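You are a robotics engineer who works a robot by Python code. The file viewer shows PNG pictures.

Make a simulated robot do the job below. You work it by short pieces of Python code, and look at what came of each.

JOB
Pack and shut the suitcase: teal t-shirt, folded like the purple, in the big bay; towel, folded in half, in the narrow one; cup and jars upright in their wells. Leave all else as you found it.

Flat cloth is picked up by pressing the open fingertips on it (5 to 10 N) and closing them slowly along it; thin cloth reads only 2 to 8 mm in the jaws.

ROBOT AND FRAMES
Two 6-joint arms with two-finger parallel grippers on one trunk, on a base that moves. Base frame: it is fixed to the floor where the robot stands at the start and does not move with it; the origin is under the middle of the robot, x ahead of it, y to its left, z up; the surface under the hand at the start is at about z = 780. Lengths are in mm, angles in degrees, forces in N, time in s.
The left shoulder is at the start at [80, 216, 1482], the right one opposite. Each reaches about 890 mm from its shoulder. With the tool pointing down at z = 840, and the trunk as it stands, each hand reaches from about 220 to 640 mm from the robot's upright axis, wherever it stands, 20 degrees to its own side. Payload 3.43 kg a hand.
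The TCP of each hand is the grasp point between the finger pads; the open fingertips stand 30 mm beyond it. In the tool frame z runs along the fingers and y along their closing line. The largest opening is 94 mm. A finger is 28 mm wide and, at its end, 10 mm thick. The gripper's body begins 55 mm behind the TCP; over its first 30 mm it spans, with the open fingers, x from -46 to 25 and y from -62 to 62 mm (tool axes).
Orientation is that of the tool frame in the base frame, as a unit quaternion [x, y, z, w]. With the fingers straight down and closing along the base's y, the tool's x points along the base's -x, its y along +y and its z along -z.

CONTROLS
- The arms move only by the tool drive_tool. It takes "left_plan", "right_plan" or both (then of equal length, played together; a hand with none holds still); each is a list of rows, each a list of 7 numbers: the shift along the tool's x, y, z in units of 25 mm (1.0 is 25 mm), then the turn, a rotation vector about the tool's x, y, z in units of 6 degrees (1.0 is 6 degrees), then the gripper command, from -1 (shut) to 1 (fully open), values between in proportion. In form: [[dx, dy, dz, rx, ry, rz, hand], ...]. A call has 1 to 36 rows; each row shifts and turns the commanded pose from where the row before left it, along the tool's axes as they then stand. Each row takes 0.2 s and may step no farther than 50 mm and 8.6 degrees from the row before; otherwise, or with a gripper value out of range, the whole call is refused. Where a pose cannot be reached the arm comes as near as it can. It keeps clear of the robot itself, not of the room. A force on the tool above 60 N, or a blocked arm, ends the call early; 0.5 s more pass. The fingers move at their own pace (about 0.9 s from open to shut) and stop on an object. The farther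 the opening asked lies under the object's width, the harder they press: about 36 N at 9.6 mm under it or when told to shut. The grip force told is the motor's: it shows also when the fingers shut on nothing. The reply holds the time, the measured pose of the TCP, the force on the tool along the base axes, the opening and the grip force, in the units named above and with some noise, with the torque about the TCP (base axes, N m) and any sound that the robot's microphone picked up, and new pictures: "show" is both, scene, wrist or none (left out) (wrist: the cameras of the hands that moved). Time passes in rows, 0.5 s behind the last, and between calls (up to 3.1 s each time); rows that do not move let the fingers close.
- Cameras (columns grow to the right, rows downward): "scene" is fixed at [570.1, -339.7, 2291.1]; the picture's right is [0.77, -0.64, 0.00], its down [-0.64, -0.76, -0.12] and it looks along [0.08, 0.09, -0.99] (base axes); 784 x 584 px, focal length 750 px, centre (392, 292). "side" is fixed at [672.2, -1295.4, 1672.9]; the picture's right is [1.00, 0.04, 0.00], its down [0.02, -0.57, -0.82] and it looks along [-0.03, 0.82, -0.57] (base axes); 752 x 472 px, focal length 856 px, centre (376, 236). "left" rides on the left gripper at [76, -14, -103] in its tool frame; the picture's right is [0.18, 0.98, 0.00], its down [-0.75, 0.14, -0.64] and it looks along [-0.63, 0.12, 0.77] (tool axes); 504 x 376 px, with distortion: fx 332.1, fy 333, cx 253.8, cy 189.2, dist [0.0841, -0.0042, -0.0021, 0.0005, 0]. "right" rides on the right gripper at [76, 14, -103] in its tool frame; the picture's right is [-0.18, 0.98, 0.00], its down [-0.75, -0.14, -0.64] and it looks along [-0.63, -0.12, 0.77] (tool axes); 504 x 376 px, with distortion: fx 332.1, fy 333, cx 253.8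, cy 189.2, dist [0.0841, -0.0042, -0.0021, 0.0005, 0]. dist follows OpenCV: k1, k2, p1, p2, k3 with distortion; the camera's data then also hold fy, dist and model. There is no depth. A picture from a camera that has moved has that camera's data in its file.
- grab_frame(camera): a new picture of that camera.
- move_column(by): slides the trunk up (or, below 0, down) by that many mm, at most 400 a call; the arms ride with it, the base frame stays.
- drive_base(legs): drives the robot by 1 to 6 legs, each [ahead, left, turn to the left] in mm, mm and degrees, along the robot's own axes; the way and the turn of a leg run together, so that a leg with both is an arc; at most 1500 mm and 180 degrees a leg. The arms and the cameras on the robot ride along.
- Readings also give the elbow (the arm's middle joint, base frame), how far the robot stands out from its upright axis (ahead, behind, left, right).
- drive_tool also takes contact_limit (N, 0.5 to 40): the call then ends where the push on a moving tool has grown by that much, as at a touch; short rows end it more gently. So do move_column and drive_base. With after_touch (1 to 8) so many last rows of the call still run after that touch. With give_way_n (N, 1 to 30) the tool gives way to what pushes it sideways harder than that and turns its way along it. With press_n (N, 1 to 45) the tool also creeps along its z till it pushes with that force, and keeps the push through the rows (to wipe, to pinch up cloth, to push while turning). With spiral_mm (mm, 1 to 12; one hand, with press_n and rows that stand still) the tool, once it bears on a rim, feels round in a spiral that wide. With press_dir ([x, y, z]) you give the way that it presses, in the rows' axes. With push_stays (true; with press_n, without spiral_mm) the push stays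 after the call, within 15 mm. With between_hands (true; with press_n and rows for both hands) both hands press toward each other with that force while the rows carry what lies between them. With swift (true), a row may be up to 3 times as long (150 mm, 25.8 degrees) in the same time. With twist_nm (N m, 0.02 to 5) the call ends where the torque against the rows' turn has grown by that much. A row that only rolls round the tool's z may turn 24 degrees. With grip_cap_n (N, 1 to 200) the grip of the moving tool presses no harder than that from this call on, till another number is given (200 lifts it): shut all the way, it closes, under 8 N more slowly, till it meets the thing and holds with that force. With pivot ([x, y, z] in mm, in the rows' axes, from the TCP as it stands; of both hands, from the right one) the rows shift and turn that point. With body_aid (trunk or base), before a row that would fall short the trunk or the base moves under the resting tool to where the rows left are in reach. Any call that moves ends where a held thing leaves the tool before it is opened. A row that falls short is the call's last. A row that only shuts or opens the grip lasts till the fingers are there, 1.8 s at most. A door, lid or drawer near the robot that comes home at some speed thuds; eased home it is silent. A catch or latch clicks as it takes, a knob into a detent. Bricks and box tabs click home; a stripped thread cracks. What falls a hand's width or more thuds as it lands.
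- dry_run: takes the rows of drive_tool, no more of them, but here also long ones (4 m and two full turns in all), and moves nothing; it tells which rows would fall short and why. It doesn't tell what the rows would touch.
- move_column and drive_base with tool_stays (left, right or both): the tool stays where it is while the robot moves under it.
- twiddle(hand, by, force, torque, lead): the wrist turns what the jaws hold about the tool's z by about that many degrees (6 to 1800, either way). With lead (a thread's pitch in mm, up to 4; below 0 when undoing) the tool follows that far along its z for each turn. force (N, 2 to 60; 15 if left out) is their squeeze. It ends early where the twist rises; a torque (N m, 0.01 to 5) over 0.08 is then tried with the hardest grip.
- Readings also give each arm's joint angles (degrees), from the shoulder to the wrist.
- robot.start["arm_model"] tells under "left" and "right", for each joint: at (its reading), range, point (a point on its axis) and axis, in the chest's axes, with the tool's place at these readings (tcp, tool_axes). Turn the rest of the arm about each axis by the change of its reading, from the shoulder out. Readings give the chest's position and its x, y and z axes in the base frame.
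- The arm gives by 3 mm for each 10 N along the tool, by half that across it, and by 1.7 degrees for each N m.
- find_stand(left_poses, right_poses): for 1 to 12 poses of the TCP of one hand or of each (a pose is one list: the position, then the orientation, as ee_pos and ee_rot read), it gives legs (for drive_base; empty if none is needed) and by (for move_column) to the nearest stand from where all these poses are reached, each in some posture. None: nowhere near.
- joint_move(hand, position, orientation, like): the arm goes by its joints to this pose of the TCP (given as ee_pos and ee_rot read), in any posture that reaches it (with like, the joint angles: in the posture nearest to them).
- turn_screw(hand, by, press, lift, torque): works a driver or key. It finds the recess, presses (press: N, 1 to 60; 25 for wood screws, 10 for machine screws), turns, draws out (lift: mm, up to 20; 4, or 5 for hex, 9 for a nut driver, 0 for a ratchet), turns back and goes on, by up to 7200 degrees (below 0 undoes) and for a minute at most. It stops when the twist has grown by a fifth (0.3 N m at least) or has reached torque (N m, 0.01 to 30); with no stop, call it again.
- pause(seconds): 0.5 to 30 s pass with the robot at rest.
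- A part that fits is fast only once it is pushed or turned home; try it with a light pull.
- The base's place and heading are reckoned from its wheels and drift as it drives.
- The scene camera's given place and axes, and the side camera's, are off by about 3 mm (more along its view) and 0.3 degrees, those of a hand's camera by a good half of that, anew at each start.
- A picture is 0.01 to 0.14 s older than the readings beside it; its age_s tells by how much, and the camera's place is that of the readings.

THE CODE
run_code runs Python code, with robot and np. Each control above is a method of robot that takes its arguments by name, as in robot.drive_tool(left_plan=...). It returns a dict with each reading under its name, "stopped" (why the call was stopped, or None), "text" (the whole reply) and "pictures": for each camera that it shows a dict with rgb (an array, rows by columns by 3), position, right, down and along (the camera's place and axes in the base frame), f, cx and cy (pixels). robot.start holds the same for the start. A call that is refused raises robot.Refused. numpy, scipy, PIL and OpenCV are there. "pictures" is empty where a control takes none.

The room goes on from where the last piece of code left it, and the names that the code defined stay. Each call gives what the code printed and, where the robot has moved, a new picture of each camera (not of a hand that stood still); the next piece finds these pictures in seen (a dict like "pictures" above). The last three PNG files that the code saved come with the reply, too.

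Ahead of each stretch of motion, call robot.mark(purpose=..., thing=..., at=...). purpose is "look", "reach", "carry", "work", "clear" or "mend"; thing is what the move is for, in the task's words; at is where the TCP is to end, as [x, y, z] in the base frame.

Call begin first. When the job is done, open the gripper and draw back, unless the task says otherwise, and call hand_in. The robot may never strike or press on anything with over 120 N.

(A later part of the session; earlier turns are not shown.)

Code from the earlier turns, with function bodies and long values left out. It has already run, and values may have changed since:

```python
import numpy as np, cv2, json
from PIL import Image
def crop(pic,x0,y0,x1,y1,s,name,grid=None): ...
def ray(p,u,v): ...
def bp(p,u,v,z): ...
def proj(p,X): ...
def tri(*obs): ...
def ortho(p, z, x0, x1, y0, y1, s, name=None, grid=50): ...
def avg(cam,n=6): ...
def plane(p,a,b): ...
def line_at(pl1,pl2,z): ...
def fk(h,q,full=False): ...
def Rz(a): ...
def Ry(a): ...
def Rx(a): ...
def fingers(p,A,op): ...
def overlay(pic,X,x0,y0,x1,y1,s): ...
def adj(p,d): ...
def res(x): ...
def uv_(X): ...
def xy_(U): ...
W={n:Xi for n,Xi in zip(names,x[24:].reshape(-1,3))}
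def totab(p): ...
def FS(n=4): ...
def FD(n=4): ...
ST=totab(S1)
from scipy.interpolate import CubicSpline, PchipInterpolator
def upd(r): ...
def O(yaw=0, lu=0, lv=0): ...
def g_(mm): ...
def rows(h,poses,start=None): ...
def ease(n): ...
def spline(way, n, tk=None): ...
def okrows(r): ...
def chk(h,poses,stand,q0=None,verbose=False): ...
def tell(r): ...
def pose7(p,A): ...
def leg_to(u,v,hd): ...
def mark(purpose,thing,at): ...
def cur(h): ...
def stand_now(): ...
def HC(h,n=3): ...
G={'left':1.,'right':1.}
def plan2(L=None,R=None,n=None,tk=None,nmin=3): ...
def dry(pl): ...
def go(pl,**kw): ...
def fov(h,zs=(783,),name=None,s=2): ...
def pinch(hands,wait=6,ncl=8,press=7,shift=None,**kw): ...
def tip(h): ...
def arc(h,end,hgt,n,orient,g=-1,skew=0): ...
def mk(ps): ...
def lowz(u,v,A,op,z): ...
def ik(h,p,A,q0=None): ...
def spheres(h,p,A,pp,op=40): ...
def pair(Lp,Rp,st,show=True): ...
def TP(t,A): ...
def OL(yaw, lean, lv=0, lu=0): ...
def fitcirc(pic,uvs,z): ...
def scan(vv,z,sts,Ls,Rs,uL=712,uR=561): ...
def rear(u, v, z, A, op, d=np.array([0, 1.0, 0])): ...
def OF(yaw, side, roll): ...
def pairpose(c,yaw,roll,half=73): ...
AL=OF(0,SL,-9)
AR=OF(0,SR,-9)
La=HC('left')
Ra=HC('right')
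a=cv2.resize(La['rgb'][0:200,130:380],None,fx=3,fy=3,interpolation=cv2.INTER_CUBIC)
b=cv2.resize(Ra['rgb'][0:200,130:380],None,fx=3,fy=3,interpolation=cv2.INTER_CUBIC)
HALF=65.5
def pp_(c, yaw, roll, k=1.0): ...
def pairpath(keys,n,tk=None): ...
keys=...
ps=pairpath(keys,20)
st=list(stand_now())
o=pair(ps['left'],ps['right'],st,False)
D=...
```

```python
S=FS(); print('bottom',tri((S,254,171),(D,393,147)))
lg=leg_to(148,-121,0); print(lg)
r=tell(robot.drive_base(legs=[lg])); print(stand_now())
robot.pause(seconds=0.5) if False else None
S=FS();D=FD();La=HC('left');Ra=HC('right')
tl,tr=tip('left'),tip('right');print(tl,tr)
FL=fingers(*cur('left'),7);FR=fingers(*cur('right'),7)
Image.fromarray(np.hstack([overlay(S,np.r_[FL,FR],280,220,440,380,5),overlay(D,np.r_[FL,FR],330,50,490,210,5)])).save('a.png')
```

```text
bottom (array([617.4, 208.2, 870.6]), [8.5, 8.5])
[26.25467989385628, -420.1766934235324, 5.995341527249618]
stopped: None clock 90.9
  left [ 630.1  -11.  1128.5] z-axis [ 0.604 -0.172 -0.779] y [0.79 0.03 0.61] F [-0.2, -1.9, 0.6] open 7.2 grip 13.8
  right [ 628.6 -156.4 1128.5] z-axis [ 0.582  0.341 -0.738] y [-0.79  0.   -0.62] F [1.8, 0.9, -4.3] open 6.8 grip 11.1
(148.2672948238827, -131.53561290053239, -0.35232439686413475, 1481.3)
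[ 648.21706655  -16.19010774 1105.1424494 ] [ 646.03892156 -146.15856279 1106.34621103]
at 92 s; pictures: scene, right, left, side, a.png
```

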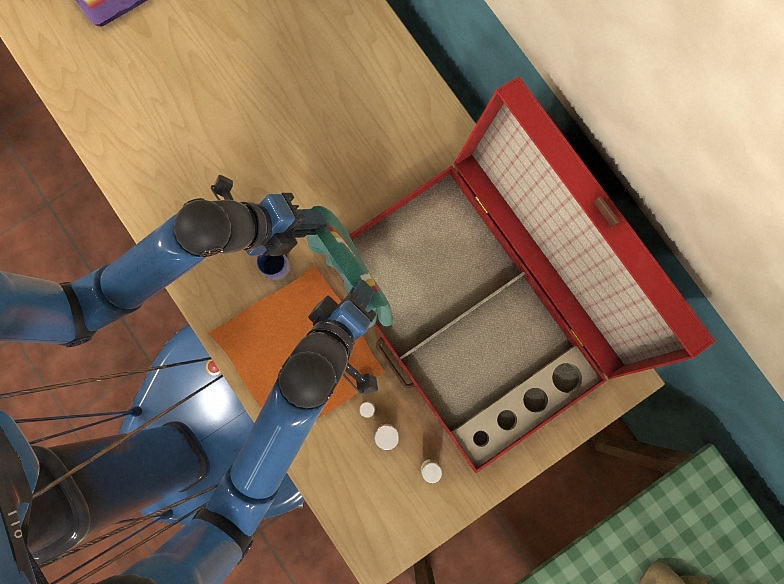

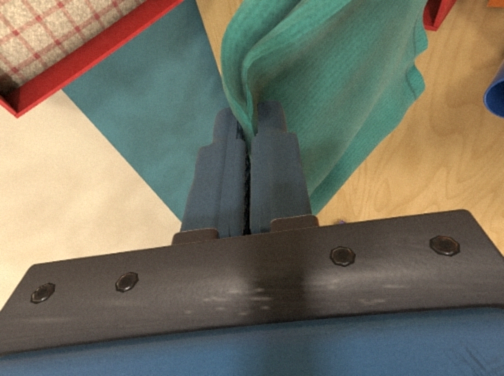

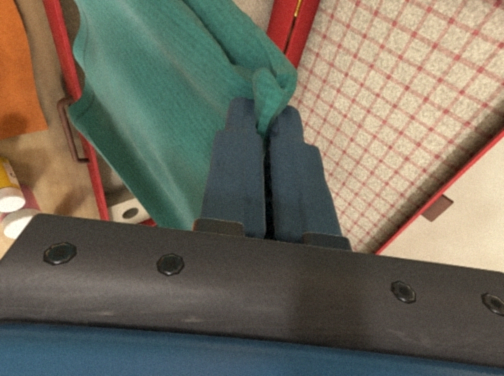

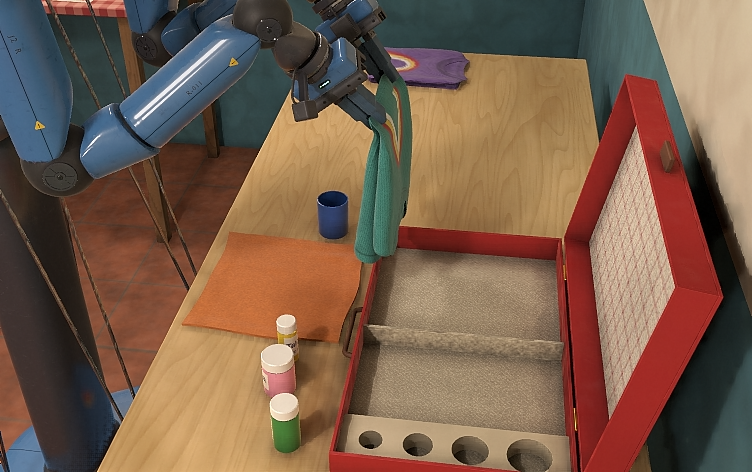

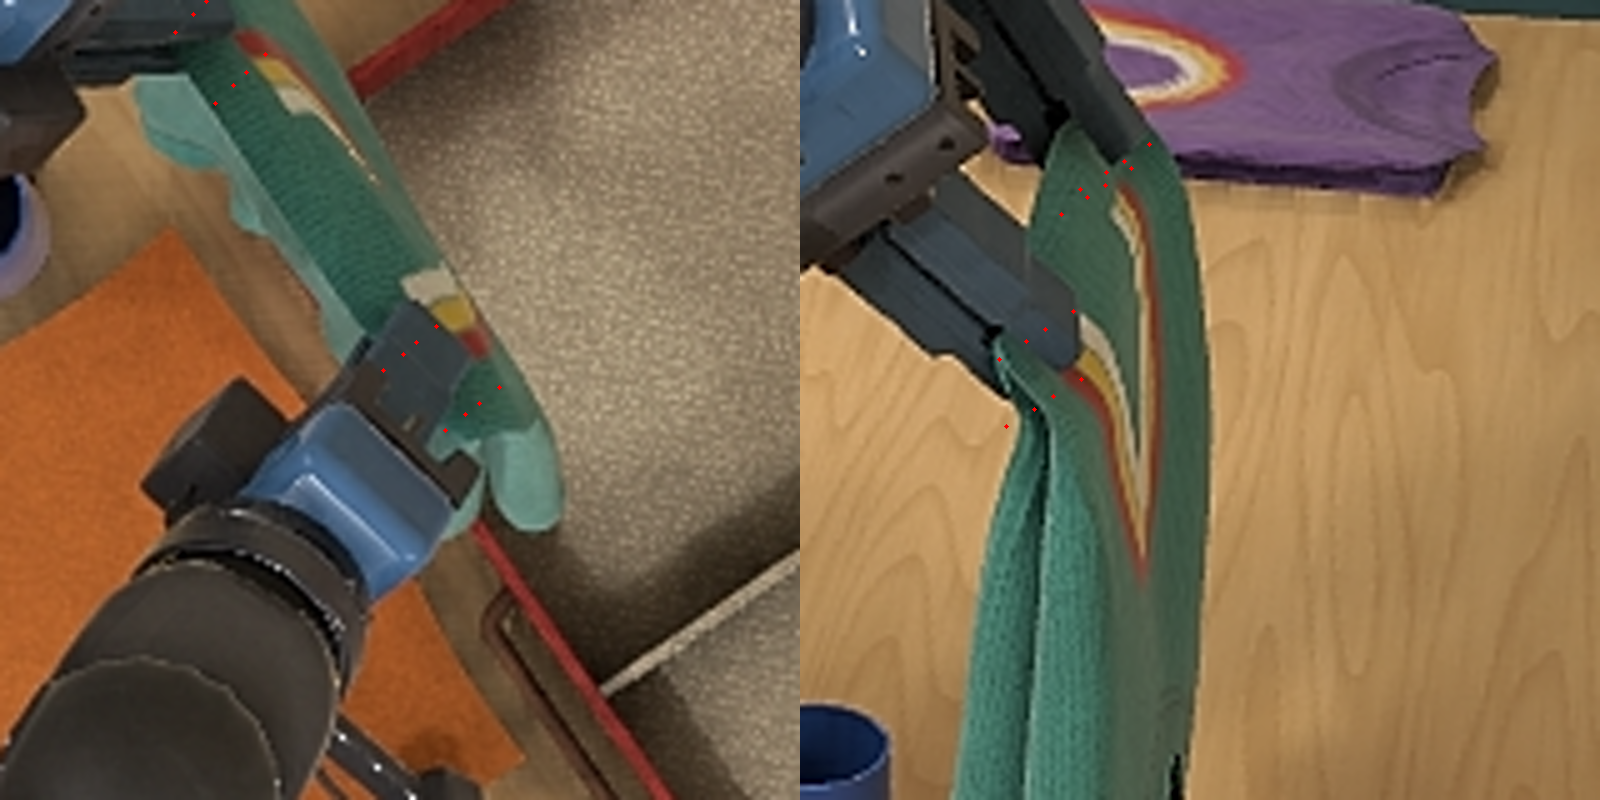

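```python
crop(La,0,60,200,250,5,'a.png',10);crop(Ra,0,0,200,140,5,'b.png',10)
def miss(pic,uv,X):
    X=np.asarray(X,float); d=ray(pic,*uv); o=pic['position']; return (o+d*((X-o)@d)-X).round(1),(bp(pic,*uv,X[2])-X).round(1)
print(miss(La,(129.5,213.5),uv_(W['well1'])))
print(miss(La,(48,129),uv_(W['towel far right'])))
print(miss(Ra,(18,117),(1048,7.5,1128.5)))
```

```text
(array([-1.4, -4.4,  6.1]), array([  0.5, -13.5,   0. ]))
(array([ 1.7, -7.1,  6.2]), array([  2.3, -12.4,   0. ]))
(array([-7.7, 13. ,  2.1]), array([13.8, 26. ,  0. ]))
at 92 s; pictures: a.png, b.png
```

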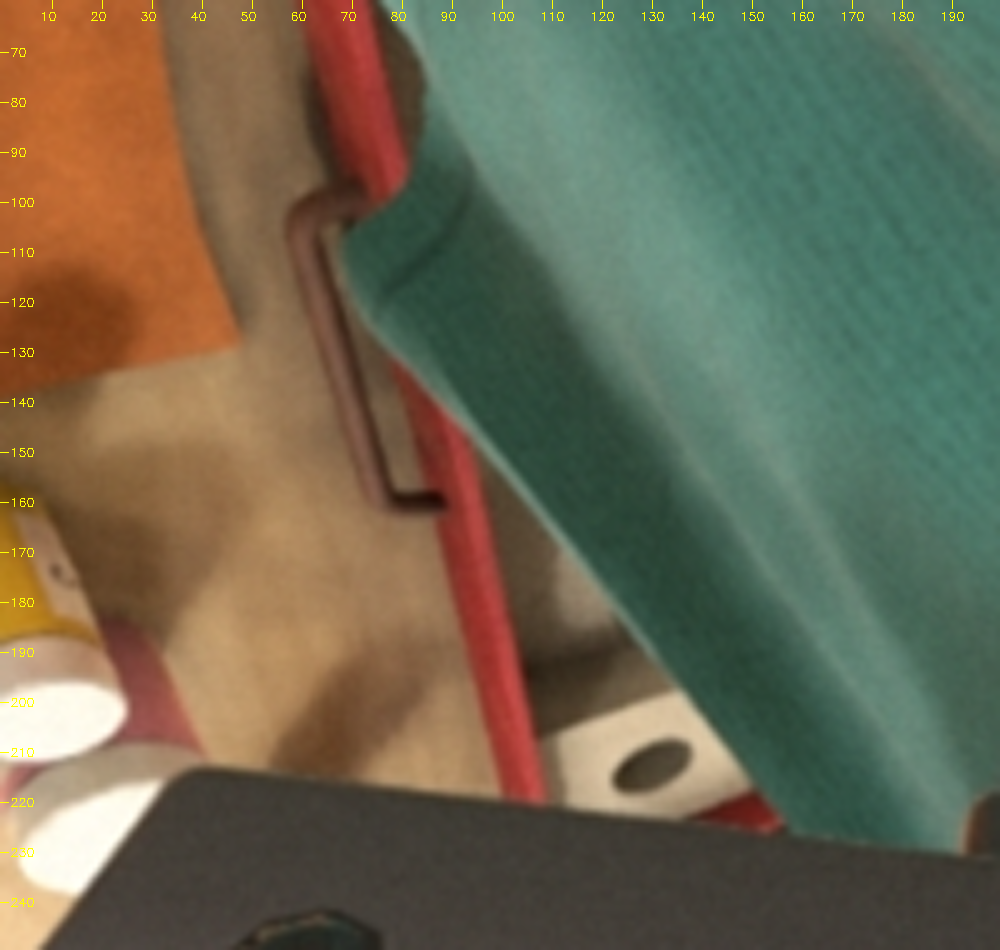

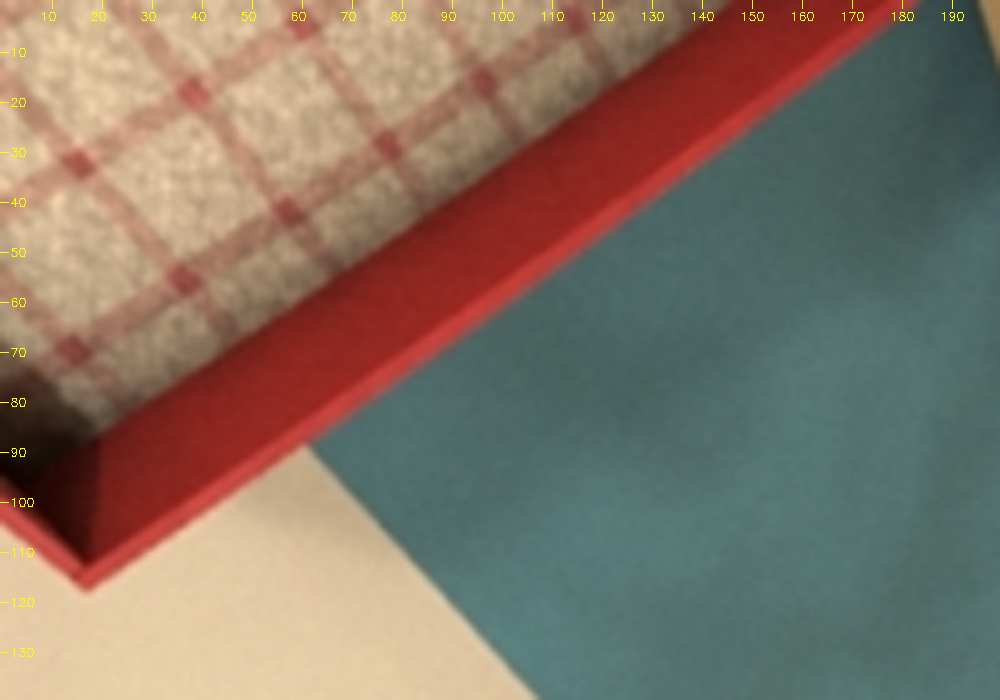

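```python
OFF=np.array([3.,-7.,0.])
c0=(tip('left')+tip('right'))/2; print(c0,stand_now())
keys=[(c0,89.5,38,.75),((785,-110,1102),90,38,.75),((893,-119,1078),90,38,.75),((913,-119,1032),90,36,.75)]
ps=pairpath(keys,14); o=pair(ps['left'],ps['right'],stand_now(),False); print([x[:5] for x in o])
pl_=mk(ps); r=dry(pl_)
if 'every row' in r['text']:
    mark('carry','teal t-shirt',(685,-54,830)); go(pl_)
    S=FS();D=FD(); crop(D,440,100,660,340,4,'a.png',20); crop(S,380,140,600,340,4,'b.png',20)
```

```text
[ 646.12799405  -68.17433526 1105.74433021] (147.2672948238827, -118.5356129005324, -0.35232439686413475, 1481.3)
[(0, 0, 88, 131, 126), (0, 0, 88, 128, 124), (0, 0, 88, 125, 122), (0, 0, 88, 121, 118), (0, 0, 88, 116, 113), (0, 0, 88, 110, 108), (0, 0, 88, 104, 103), (0, 0, 88, 97, 96), (0, 0, 88, 89, 88), (0, 0, 88, 82, 80), (0, 0, 88, 76, 75), (0, 0, 88, 71, 70), (0, 0, 88, 66, 65), (0, 0, 88, 63, 61)]
14 rows; dry: every row is in reach
stopped: None clock 95.3
  left [ 894.9  -46.  1054.4] z-axis [ 0.58  -0.172 -0.797] y [0.81 0.04 0.58] F [-0.2, -3.1, 0.1] open 7.2 grip 13.8
  right [ 896.2 -193.1 1055.7] z-axis [ 0.554  0.346 -0.757] y [-0.81 -0.   -0.59] F [0.4, 1.8, -2.7] open 6.8 grip 11.6
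{"left joints allow a turn about the tool's z of": [90.0, -250.0], "right joints allow a turn about the tool's z of": [260.0, -80.0]}
at 97 s; pictures: scene, right, left, side, a.png, b.png
```

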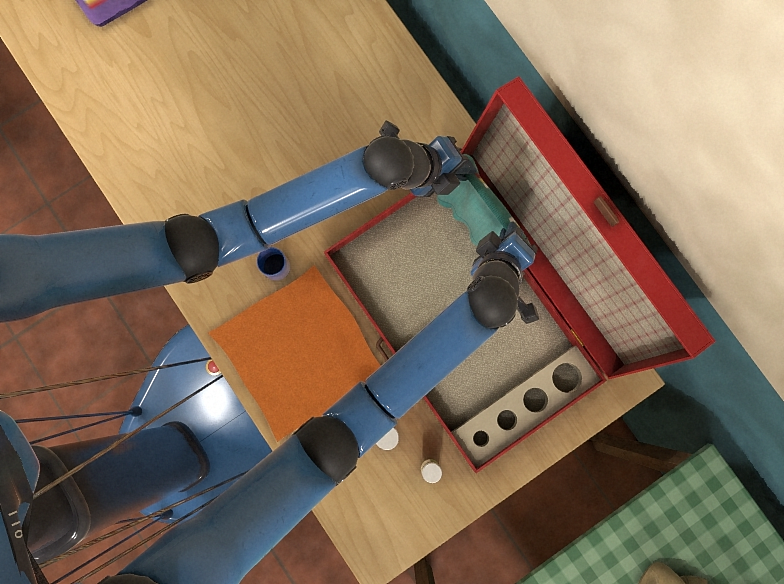

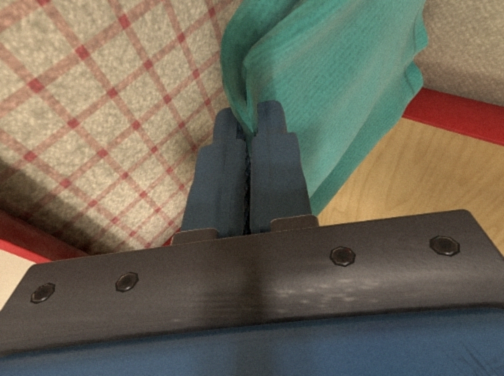

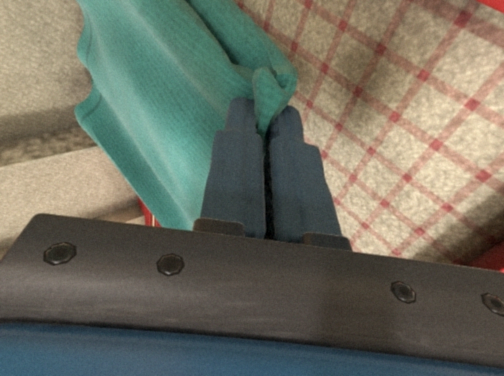

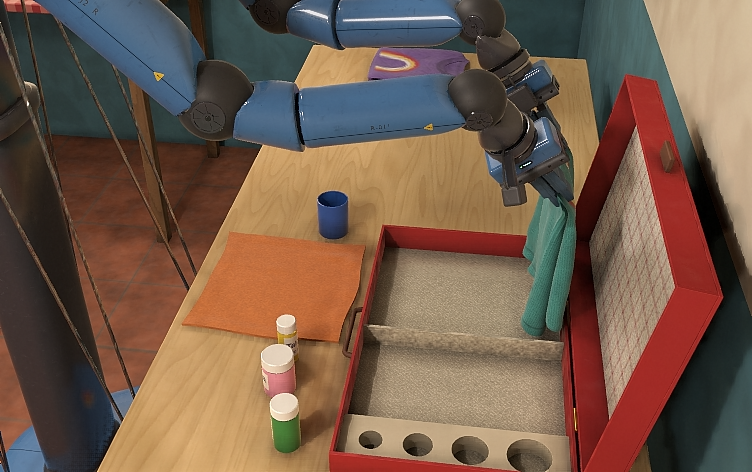

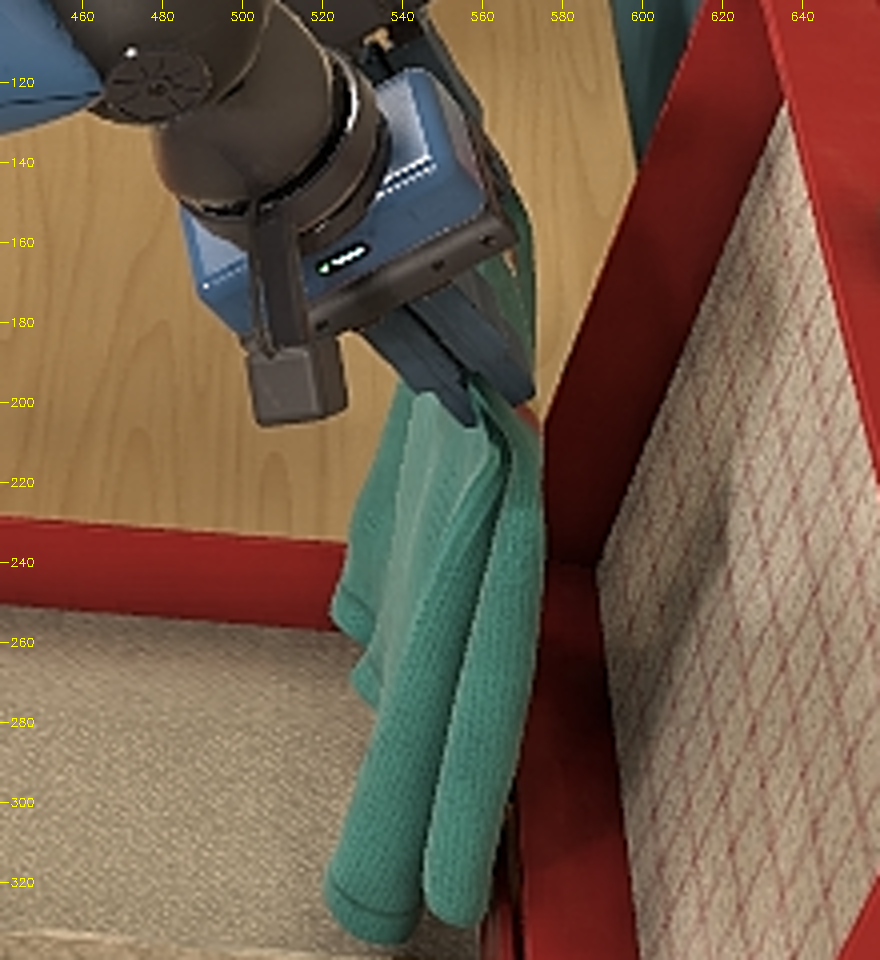

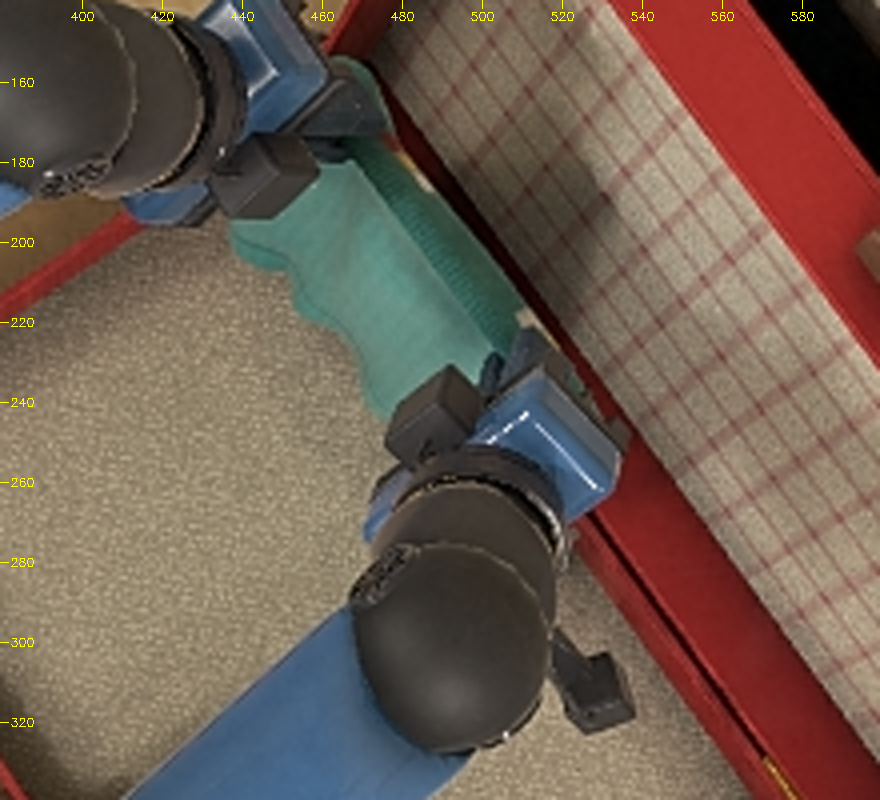

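```python
La=HC('left');Ra=HC('right')
print('hem left corner',tri((S,437,198),(D,522,253)))
print('hem bump',tri((S,453,216),(D,527.5,270)))
print('hem right corner',tri((La,76,109),(D,522,324)), tri((La,80,120),(D,533,334)))
print('floor',tri((S,337,254),(D,383.5,247)), [bp(D,470,253.3,z).round(1) for z in(782,785,788)], [bp(D,470,351.5,z).round(1) for z in(782,785,788)])
print('divider top',bp(D,470,333.5,820),bp(S,462,315.5,820))
for uv in((523,327),(535,335),(544,330),(553,331),(561,326)): print(uv,[bp(D,*uv,z).round()[:2].tolist() for z in(800,810,820)])
```

```text
hem left corner (array([879.3, -28.9, 817.8]), [2.6, 2.6])
hem bump (array([886.5, -77.1, 818.3]), [0.7, 0.7])
hem right corner (array([ 878.9, -201.3,  806.6]), [0.5, 0.5]) (array([ 888.3, -219.5,  803. ]), [7.0, 7.0])
floor (array([645.6,  -6.8, 791.5]), [8.5, 8.5]) [array([789.3,   6.5, 782. ]), array([789.3,   2.3, 785. ]), array([789.3,  -1.8, 788. ])] [array([ 802.5, -247.6,  782. ]), array([ 802.5, -250.9,  785. ]), array([ 802.5, -254.2,  788. ])]
divider top [ 800.27866505 -249.86411378  820.        ] [ 787.48014005 -250.65242521  820.        ]
(523, 327) [[881.0, -200.0], [880.0, -212.0], [879.0, -224.0]]
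(535, 335) [[899.0, -217.0], [898.0, -228.0], [896.0, -240.0]]
(544, 330) [[912.0, -203.0], [911.0, -215.0], [910.0, -226.0]]
(553, 331) [[926.0, -203.0], [925.0, -215.0], [923.0, -227.0]]
(561, 326) [[939.0, -190.0], [937.0, -202.0], [935.0, -214.0]]
at 97 s; pictures: none, as the robot has not moved
```

```python
c0=(tip('left')+tip('right'))/2
keys=[(c0,90,36,.75),((923,-119,1024),90,36,.75),((912,-119,1011),90,35,.75),((885,-119,992),90,34,.75),((848,-119,957),90,31,.75),((785,-119,893),90,26,.75),((720,-119,825),90,20,.7),((692,-119,804),90,16,.7)]
ps=pairpath(keys,20,tk=[0,.07,.14,.24,.38,.62,.87,1]); o=pair(ps['left'],ps['right'],stand_now(),False); print([x[:5] for x in o])
pl_=mk(ps); r=dry(pl_)
if 'every row' in r['text']:
    go(pl_)
    S=FS();D=FD(); crop(D,340,160,600,370,4,'a.png',20); ortho(S,795,600,980,-290,50,2.6,'b.png')
```

```text
[(0, 0, 88, 61, 59), (0, 0, 88, 59, 57), (0, 0, 88, 58, 56), (0, 0, 88, 59, 57), (0, 0, 88, 61, 59), (0, 0, 88, 64, 63), (0, 0, 88, 66, 64), (0, 0, 88, 67, 65), (0, 0, 88, 68, 66), (0, 0, 88, 68, 67), (0, 0, 88, 68, 67), (0, 0, 88, 68, 67), (0, 0, 87, 68, 66), (0, 0, 86, 67, 66), (0, 0, 85, 66, 65), (0, 0, 84, 65, 64), (0, 0, 84, 65, 64), (0, 0, 84, 64, 63), (0, 0, 84, 64, 63), (0, 0, 84, 64, 63)]
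20 rows; dry: every row is in reach
stopped: None clock 101.2
  left [683.8 -49.3 831.9] z-axis [ 0.274 -0.156 -0.949] y [0.96 0.03 0.27] F [1.8, -2.5, 1.8] open 7.2 grip 13.7
  right [ 683.4 -193.8  833.6] z-axis [ 0.258  0.327 -0.909] y [-0.96  0.01 -0.27] F [2.0, 0.5, -1.0] open 6.8 grip 11.7
{"left joints allow a turn about the tool's z of": [90.0, -240.0], "right joints allow a turn about the tool's z of": [260.0, -80.0]}
at 101 s; pictures: scene, right, left, side, a.png, b.png
```

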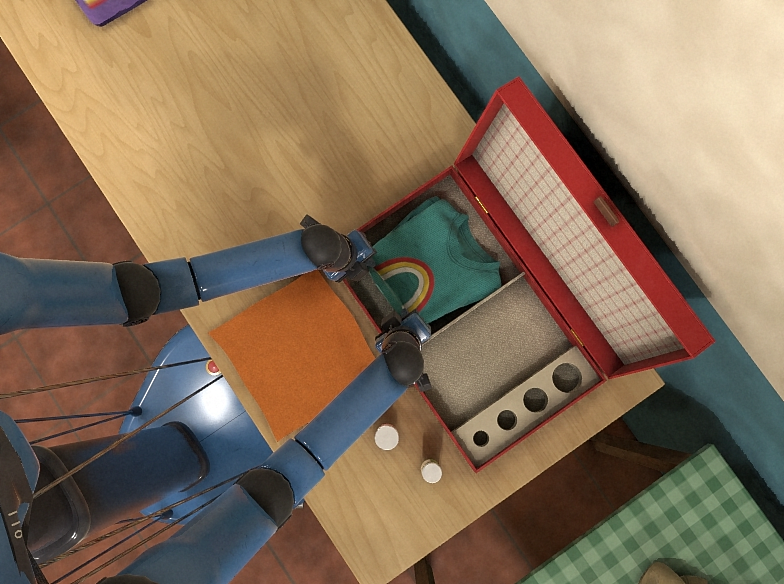

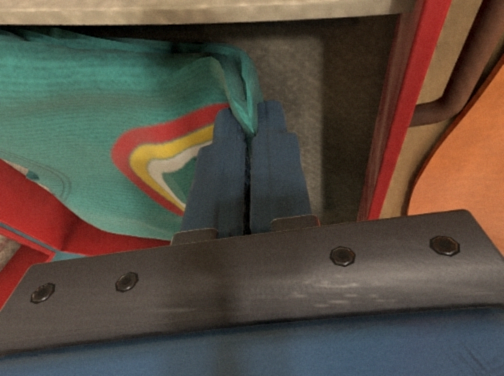

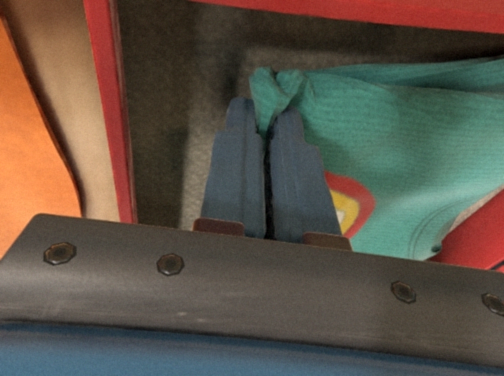

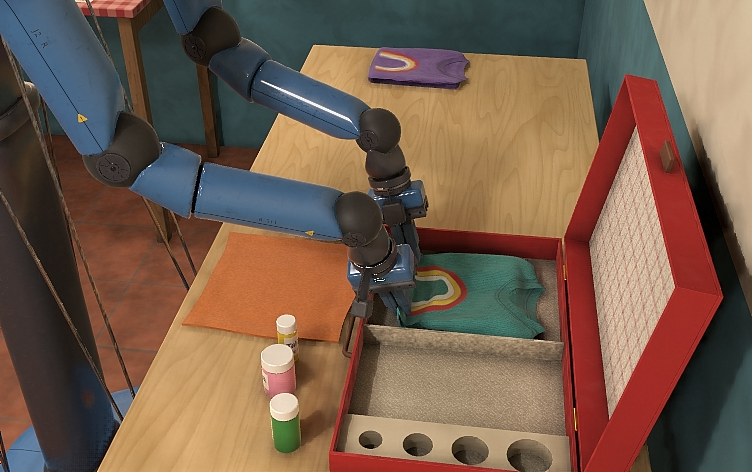

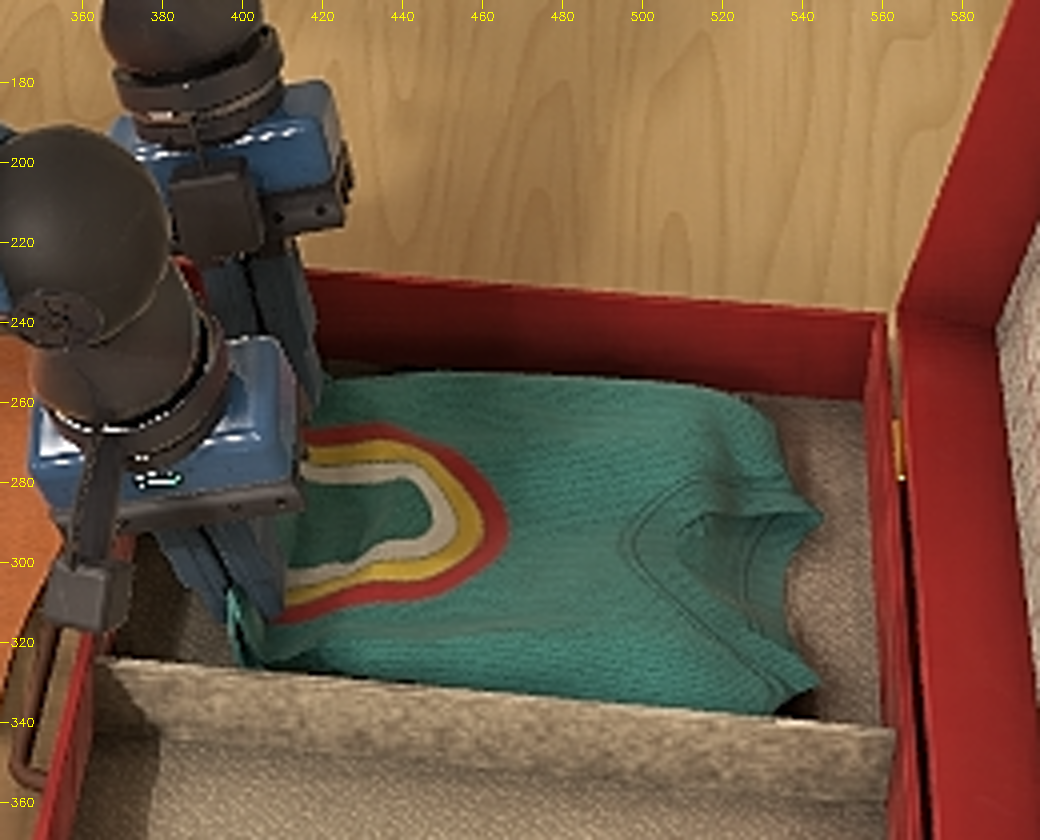

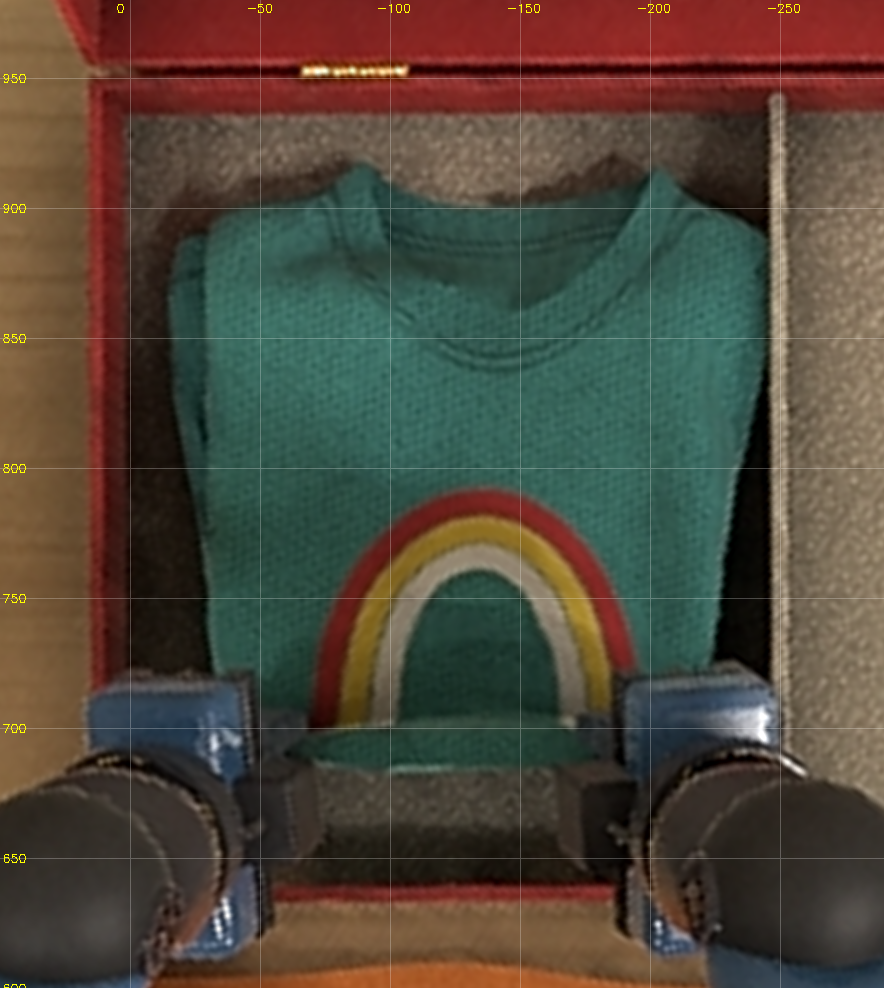

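```python
def setg(ps,gs): return {h:[(p,A,g) for (p,A,_),g in zip(v,gs)] for h,v in ps.items()}
c0=(tip('left')+tip('right'))/2
keys=[(c0,90,16,.7),((691,-119,806),90,8,.6),((689,-119,807),90,2,.5),((681,-119,808),90,0,.5),((680,-119,830),90,0,.5),((676,-119,868),90,3,.4)]
ps=pairpath(keys,12,tk=[0,.16,.34,.55,.78,1]); ps=setg(ps,[g_(x) for x in(18,26,30,30,30,28,28,28,28,28,28,28)])
for h in ps: print(h,[(round(fingers(p,A,(g+1)*47)[:,0].min()),round(fingers(p,A,(g+1)*47)[:,2].min())) for p,A,g in ps[h]])
pl_=mk(ps); r=dry(pl_)
if 'every row' in r['text']:
    mark('clear','teal t-shirt',ps['left'][-1][0]); go(pl_)
    S=FS();D=FD(); crop(D,340,160,600,370,4,'a.png',20); ortho(S,795,600,980,-290,50,2.6,'b.png')
```

```text
left [(673, 797), (669, 798), (666, 800), (664, 803), (662, 804), (658, 805), (656, 808), (656, 819), (655, 831), (654, 844), (653, 856), (652, 864)]
right [(672, 798), (668, 799), (666, 801), (665, 803), (662, 805), (658, 806), (657, 808), (656, 820), (656, 832), (654, 845), (653, 857), (652, 865)]
12 rows; dry: every row is in reach
stopped: None clock 104.1
  left [674.2 -50.8 897. ] z-axis [ 0.046 -0.09  -0.995] y [1.   0.03 0.04] F [1.6, -0.4, -2.1] open 27.4 grip 0.1
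  right [ 674.2 -190.4  899.1] z-axis [ 0.052  0.186 -0.981] y [-1.   -0.   -0.05] F [0.8, 1.9, -2.4] open 27.7 grip 0.2
{"left joints allow a turn about the tool's z of": [100.0, -240.0], "right joints allow a turn about the tool's z of": [250.0, -90.0]}
at 104 s; pictures: scene, right, left, side, a.png, b.png
```

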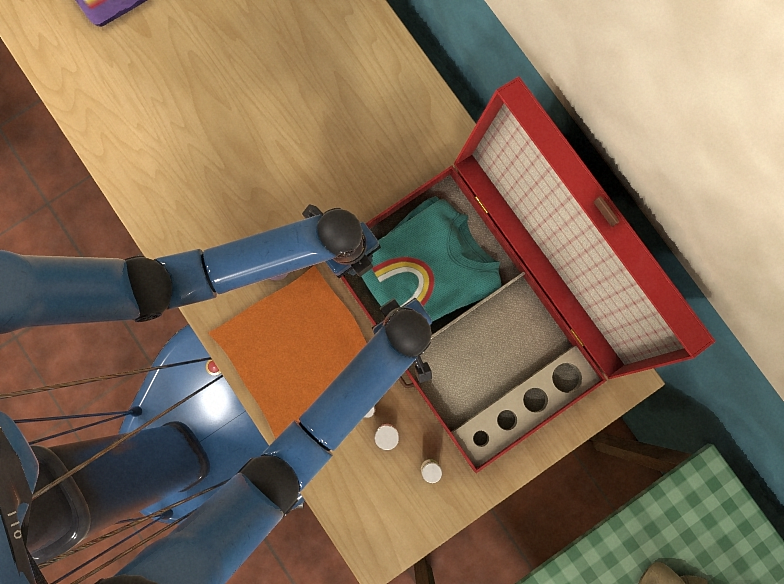

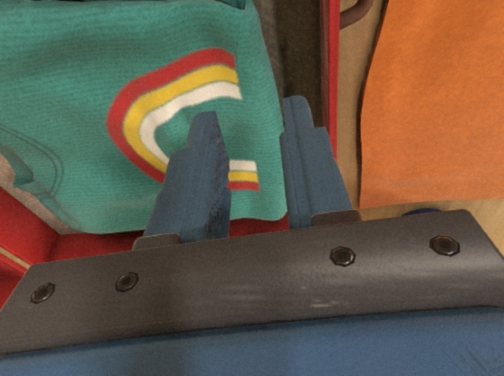

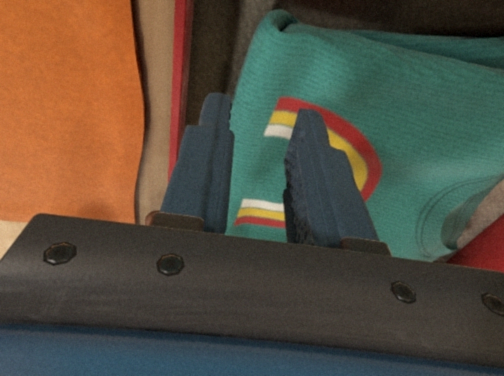

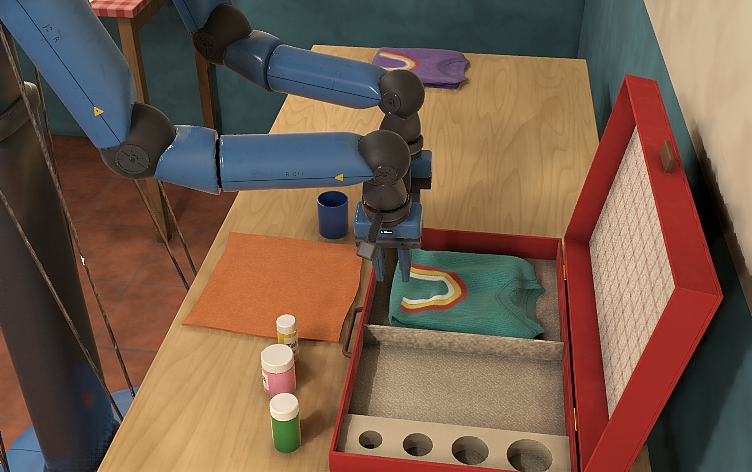

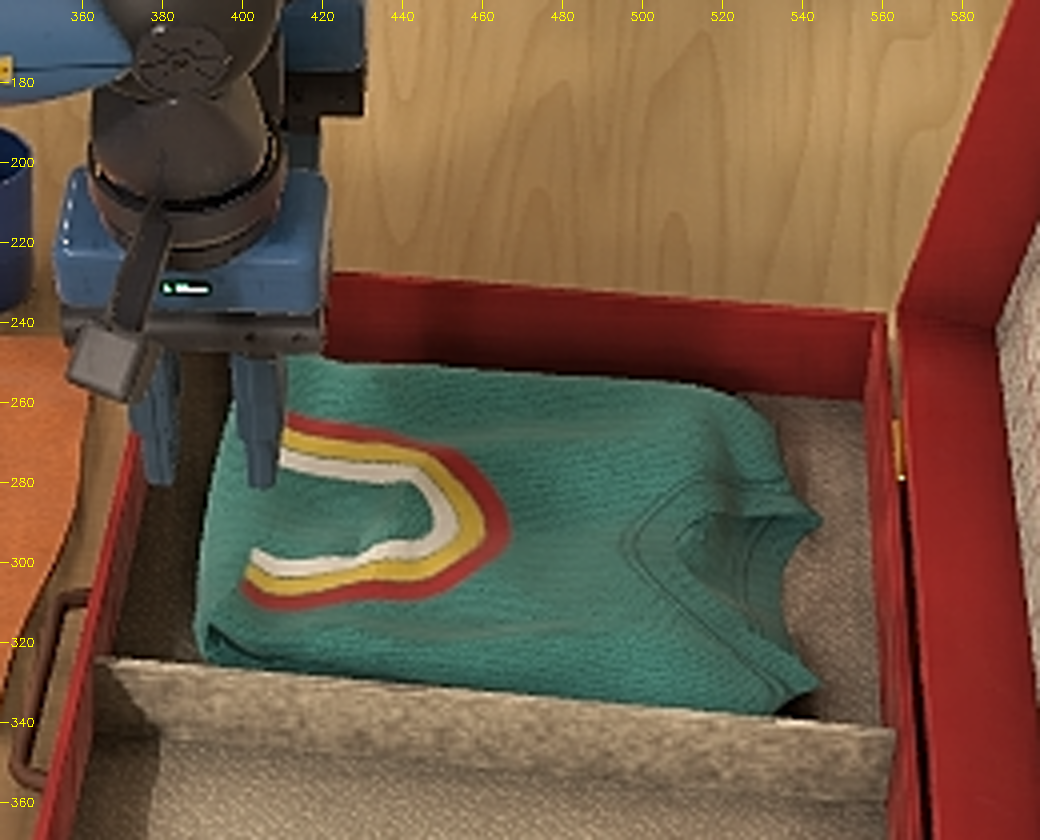

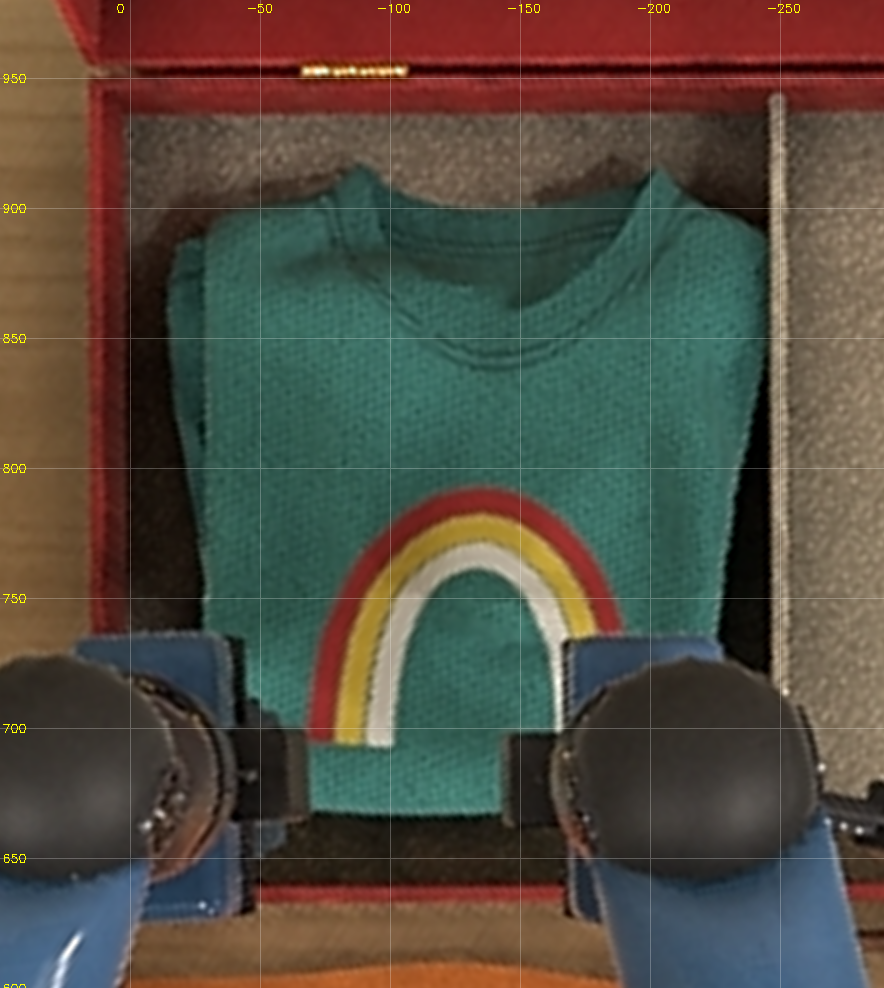

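```python
def towel_mask(im):
    hsv=cv2.cvtColor(im,cv2.COLOR_RGB2HSV); return (hsv[...,0]<14)&(hsv[...,0]>6)&(hsv[...,1]>170)&(hsv[...,2]>90)
im=ortho(ST,782,330,630,-290,40,2,grid=None); m=towel_mask(im)
n,lab,stt,_=cv2.connectedComponentsWithStats(m.astype(np.uint8)); m=lab==1+np.argmax(stt[1:,4])
for v in(-5,-22,-70,-122,-180,-232,-243):
    r_=np.where(m[:,int((40-v)*2)])[0]; print('v',v,'u',630-r_.max()/2,630-r_.min()/2,'mid',630-(r_.max()+r_.min())/4)
for u in(365,420,477,540,590):
    c=np.where(m[int((630-u)*2)])[0]; print('u',u,'v',40-c.max()/2,40-c.min()/2)
ortho(ST,782,330,630,-330,90,2.4,'a.png')
def tw(c,yaw,rL,rR,lL,lR,half=105,g=-1):
    # yaw 0: left hand at +v. r: roll toward -u at yaw 0 (toward -v at yaw 90); l: lean toward the left hand's end
    e=Rz(yaw)@np.array([0,half,0]); c=np.asarray(c,float)
    return (*TP(c+e,Rz(yaw)@O(-90,rL,lL)),g),(*TP(c-e,Rz(yaw)@O(90,rR,lR)),g)
for st in ((147,-220,20,1340),(147,-220,20,1380),(147,-250,15,1340),(147,-220,28,1340)):
    print(st)
    W_=[tw(*a) for a in [((500,-97,960),20,10,10,0,10),((620,-250,970),50,0,5,8,12),((740,-400,960),80,-20,0,12,14),((787,-465,915),90,-30,0,14,15),((787,-400,890),90,-28,0,12,15),((787,-305,800),90,-22,0,8,15),((787,-295,800),90,-10,0,8,15)]]
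    pair([w[0] for w in W_],[w[1] for w in W_],st)
```

```text
v -5 u 353.5 603.5 mid 478.5
v -22 u 357.0 603.0 mid 480.0
v -70 u 359.0 606.0 mid 482.5
v -122 u 356.0 610.0 mid 483.0
v -180 u 356.5 603.5 mid 480.0
v -232 u 350.5 600.5 mid 475.5
v -243 u 349.0 600.5 mid 474.75
u 365 v -247.0 8.5
u 420 v -250.5 7.0
u 477 v -257.0 5.5
u 540 v -257.0 1.5
u 590 v -254.0 2.5
(147, -220, 20, 1340)
   err 38 48 clear 87 elbow 140 139 pitch -114 -114 roll -68 -70
   err 39 32 clear 60 elbow 118 125 pitch -114 -114 roll -13 -130
   err 0 5 clear -55 elbow 79 95 pitch -96 -110 roll 30 -171
   err 0 51 clear -50 elbow 54 78 pitch -69 -96 roll 39 -171
   err 0 30 clear -34 elbow 62 76 pitch -74 -93 roll 34 -171
   err 0 0 clear 25 elbow 54 60 pitch -72 -77 roll 23 -170
   err 0 0 clear -16 elbow 51 59 pitch -77 -77 roll 28 -169
(147, -220, 20, 1380)
   err 17 28 clear 87 elbow 135 133 pitch -114 -114 roll -68 -68
   err 18 11 clear 64 elbow 114 120 pitch -114 -114 roll -14 -129
   err 0 4 clear -43 elbow 75 92 pitch -90 -104 roll 28 -171
   err 0 50 clear -43 elbow 46 73 pitch -61 -90 roll 37 -171
   err 0 29 clear -12 elbow 54 71 pitch -67 -87 roll 32 -171
   err 0 0 clear 31 elbow 43 50 pitch -64 -69 roll 20 -170
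   err 0 0 clear -14 elbow 38 49 pitch -67 -69 roll 27 -169
(147, -250, 15, 1340)
   err 37 49 clear 87 elbow 144 131 pitch -114 -114 roll -74 -67
   err 44 29 clear 72 elbow 125 119 pitch -114 -114 roll -16 -125
   err 0 0 clear -38 elbow 89 91 pitch -100 -109 roll 29 -168
   err 0 37 clear -43 elbow 67 74 pitch -75 -95 roll 39 -171
   err 0 17 clear -19 elbow 73 71 pitch -79 -91 roll 34 -171
   err 0 0 clear 39 elbow 65 50 pitch -77 -73 roll 22 -166
   err 0 0 clear -4 elbow 63 49 pitch -82 -73 roll 26 -165
(147, -220, 28, 1340)
   err 38 47 clear 87 elbow 135 144 pitch -114 -114 roll -69 -69
   err 33 34 clear 54 elbow 112 130 pitch -114 -114 roll -15 -132
   err 0 13 clear -62 elbow 71 100 pitch -93 -112 roll 27 -171
   err 0 59 clear -65 elbow 41 84 pitch -63 -99 roll 35 -171
   err 0 38 clear -43 elbow 50 83 pitch -70 -96 roll 31 -171
   err 0 4 clear 11 elbow 41 68 pitch -67 -80 roll 20 -171
   err 0 1 clear -21 elbow 35 68 pitch -70 -80 roll 25 -171
at 104 s; pictures: a.png
```

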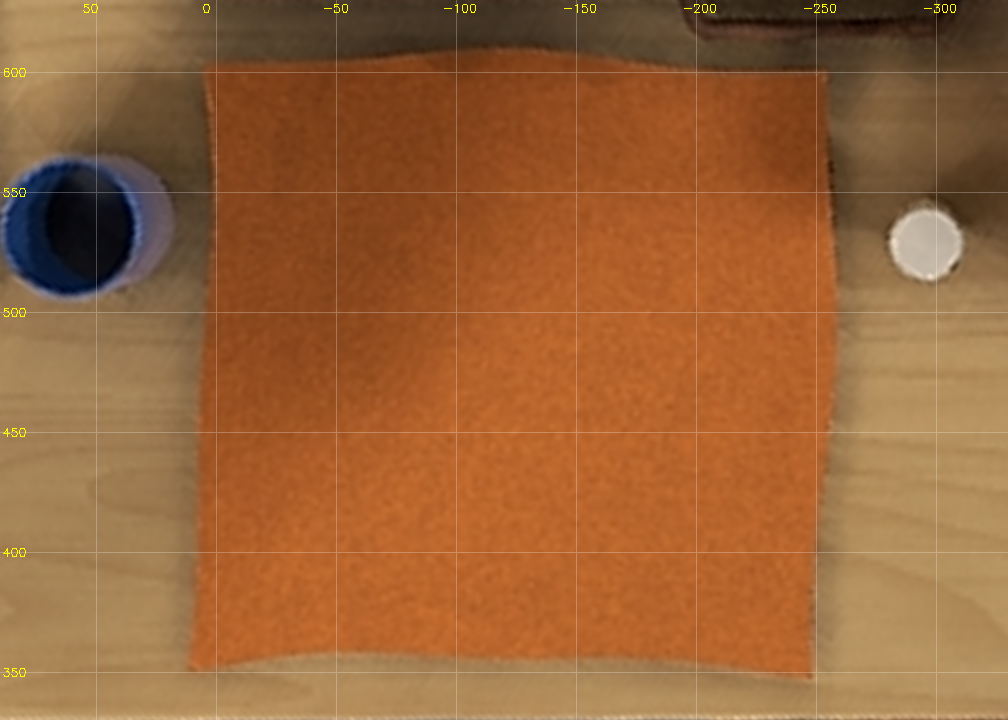

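```python
def ev(keys,st):
    W_=[tw(*a) for a in keys]; o=pair([w[0] for w in W_],[w[1] for w in W_],st,False)
    return [(max(x[0],x[1]),x[2]) for x in o],min(x[3] for x in o),min(x[4] for x in o)
# yaw -90: left is far; roll toward -u at yaw 0 becomes +v; lean toward the left end becomes +u
for st in ((147,-220,-15,1340),(147,-220,-25,1340),(147,-280,-20,1340),(147,-280,-20,1380),(147,-280,-10,1320),(147,-160,-25,1320)):
  for rl,ll in((0,-15),(-10,-15),(0,-8)):
    keys=[((787,-240,930),-90,rl,-30,ll,-15),((787,-310,880),-90,rl,-30,ll,-12),((787,-385,800),-90,rl,-24,ll,-8),((787,-392,800),-90,0,-15,ll,-8)]
    print(st,rl,ll,ev(keys,st))
```

```text
(147, -220, -15, 1340) 0 -15 ([(0, 30), (0, 67), (33, 92), (36, 66)], 15, 76)
(147, -220, -15, 1340) -10 -15 ([(0, 10), (0, 63), (48, 70), (36, 66)], 15, 76)
(147, -220, -15, 1340) 0 -8 ([(0, 38), (0, 98), (47, 106), (50, 79)], 15, 76)
(147, -220, -25, 1340) 0 -15 ([(0, 13), (0, 52), (5, 94), (7, 65)], 15, 64)
(147, -220, -25, 1340) -10 -15 ([(0, -6), (0, 35), (21, 69), (7, 65)], 15, 64)
(147, -220, -25, 1340) 0 -8 ([(0, 20), (0, 65), (19, 108), (22, 79)], 15, 64)
(147, -280, -20, 1340) 0 -15 ([(0, 0), (0, 38), (0, 84), (0, 57)], 16, 70)
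(147, -280, -20, 1340) -10 -15 ([(0, -21), (0, 21), (12, 61), (0, 57)], 15, 70)
(147, -280, -20, 1340) 0 -8 ([(0, 7), (0, 49), (13, 100), (15, 70)], 15, 70)
(147, -280, -20, 1380) 0 -15 ([(0, 13), (0, 52), (13, 89), (15, 59)], 15, 62)
(147, -280, -20, 1380) -10 -15 ([(0, -7), (0, 40), (27, 64), (15, 59)], 15, 62)
(147, -280, -20, 1380) 0 -8 ([(0, 18), (0, 69), (27, 102), (30, 72)], 15, 62)
(147, -280, -10, 1320) 0 -15 ([(0, 11), (0, 48), (19, 86), (21, 56)], 15, 84)
(147, -280, -10, 1320) -10 -15 ([(0, -11), (0, 37), (33, 61), (21, 56)], 15, 84)
(147, -280, -10, 1320) 0 -8 ([(0, 18), (0, 70), (34, 99), (36, 68)], 15, 84)
(147, -160, -25, 1320) 0 -15 ([(0, 30), (0, 65), (22, 95), (25, 72)], 15, 66)
(147, -160, -25, 1320) -10 -15 ([(0, 10), (0, 54), (39, 76), (25, 72)], 15, 66)
(147, -160, -25, 1320) 0 -8 ([(0, 37), (0, 85), (35, 109), (38, 87)], 15, 66)
at 104 s; pictures: none, as the robot has not moved
```

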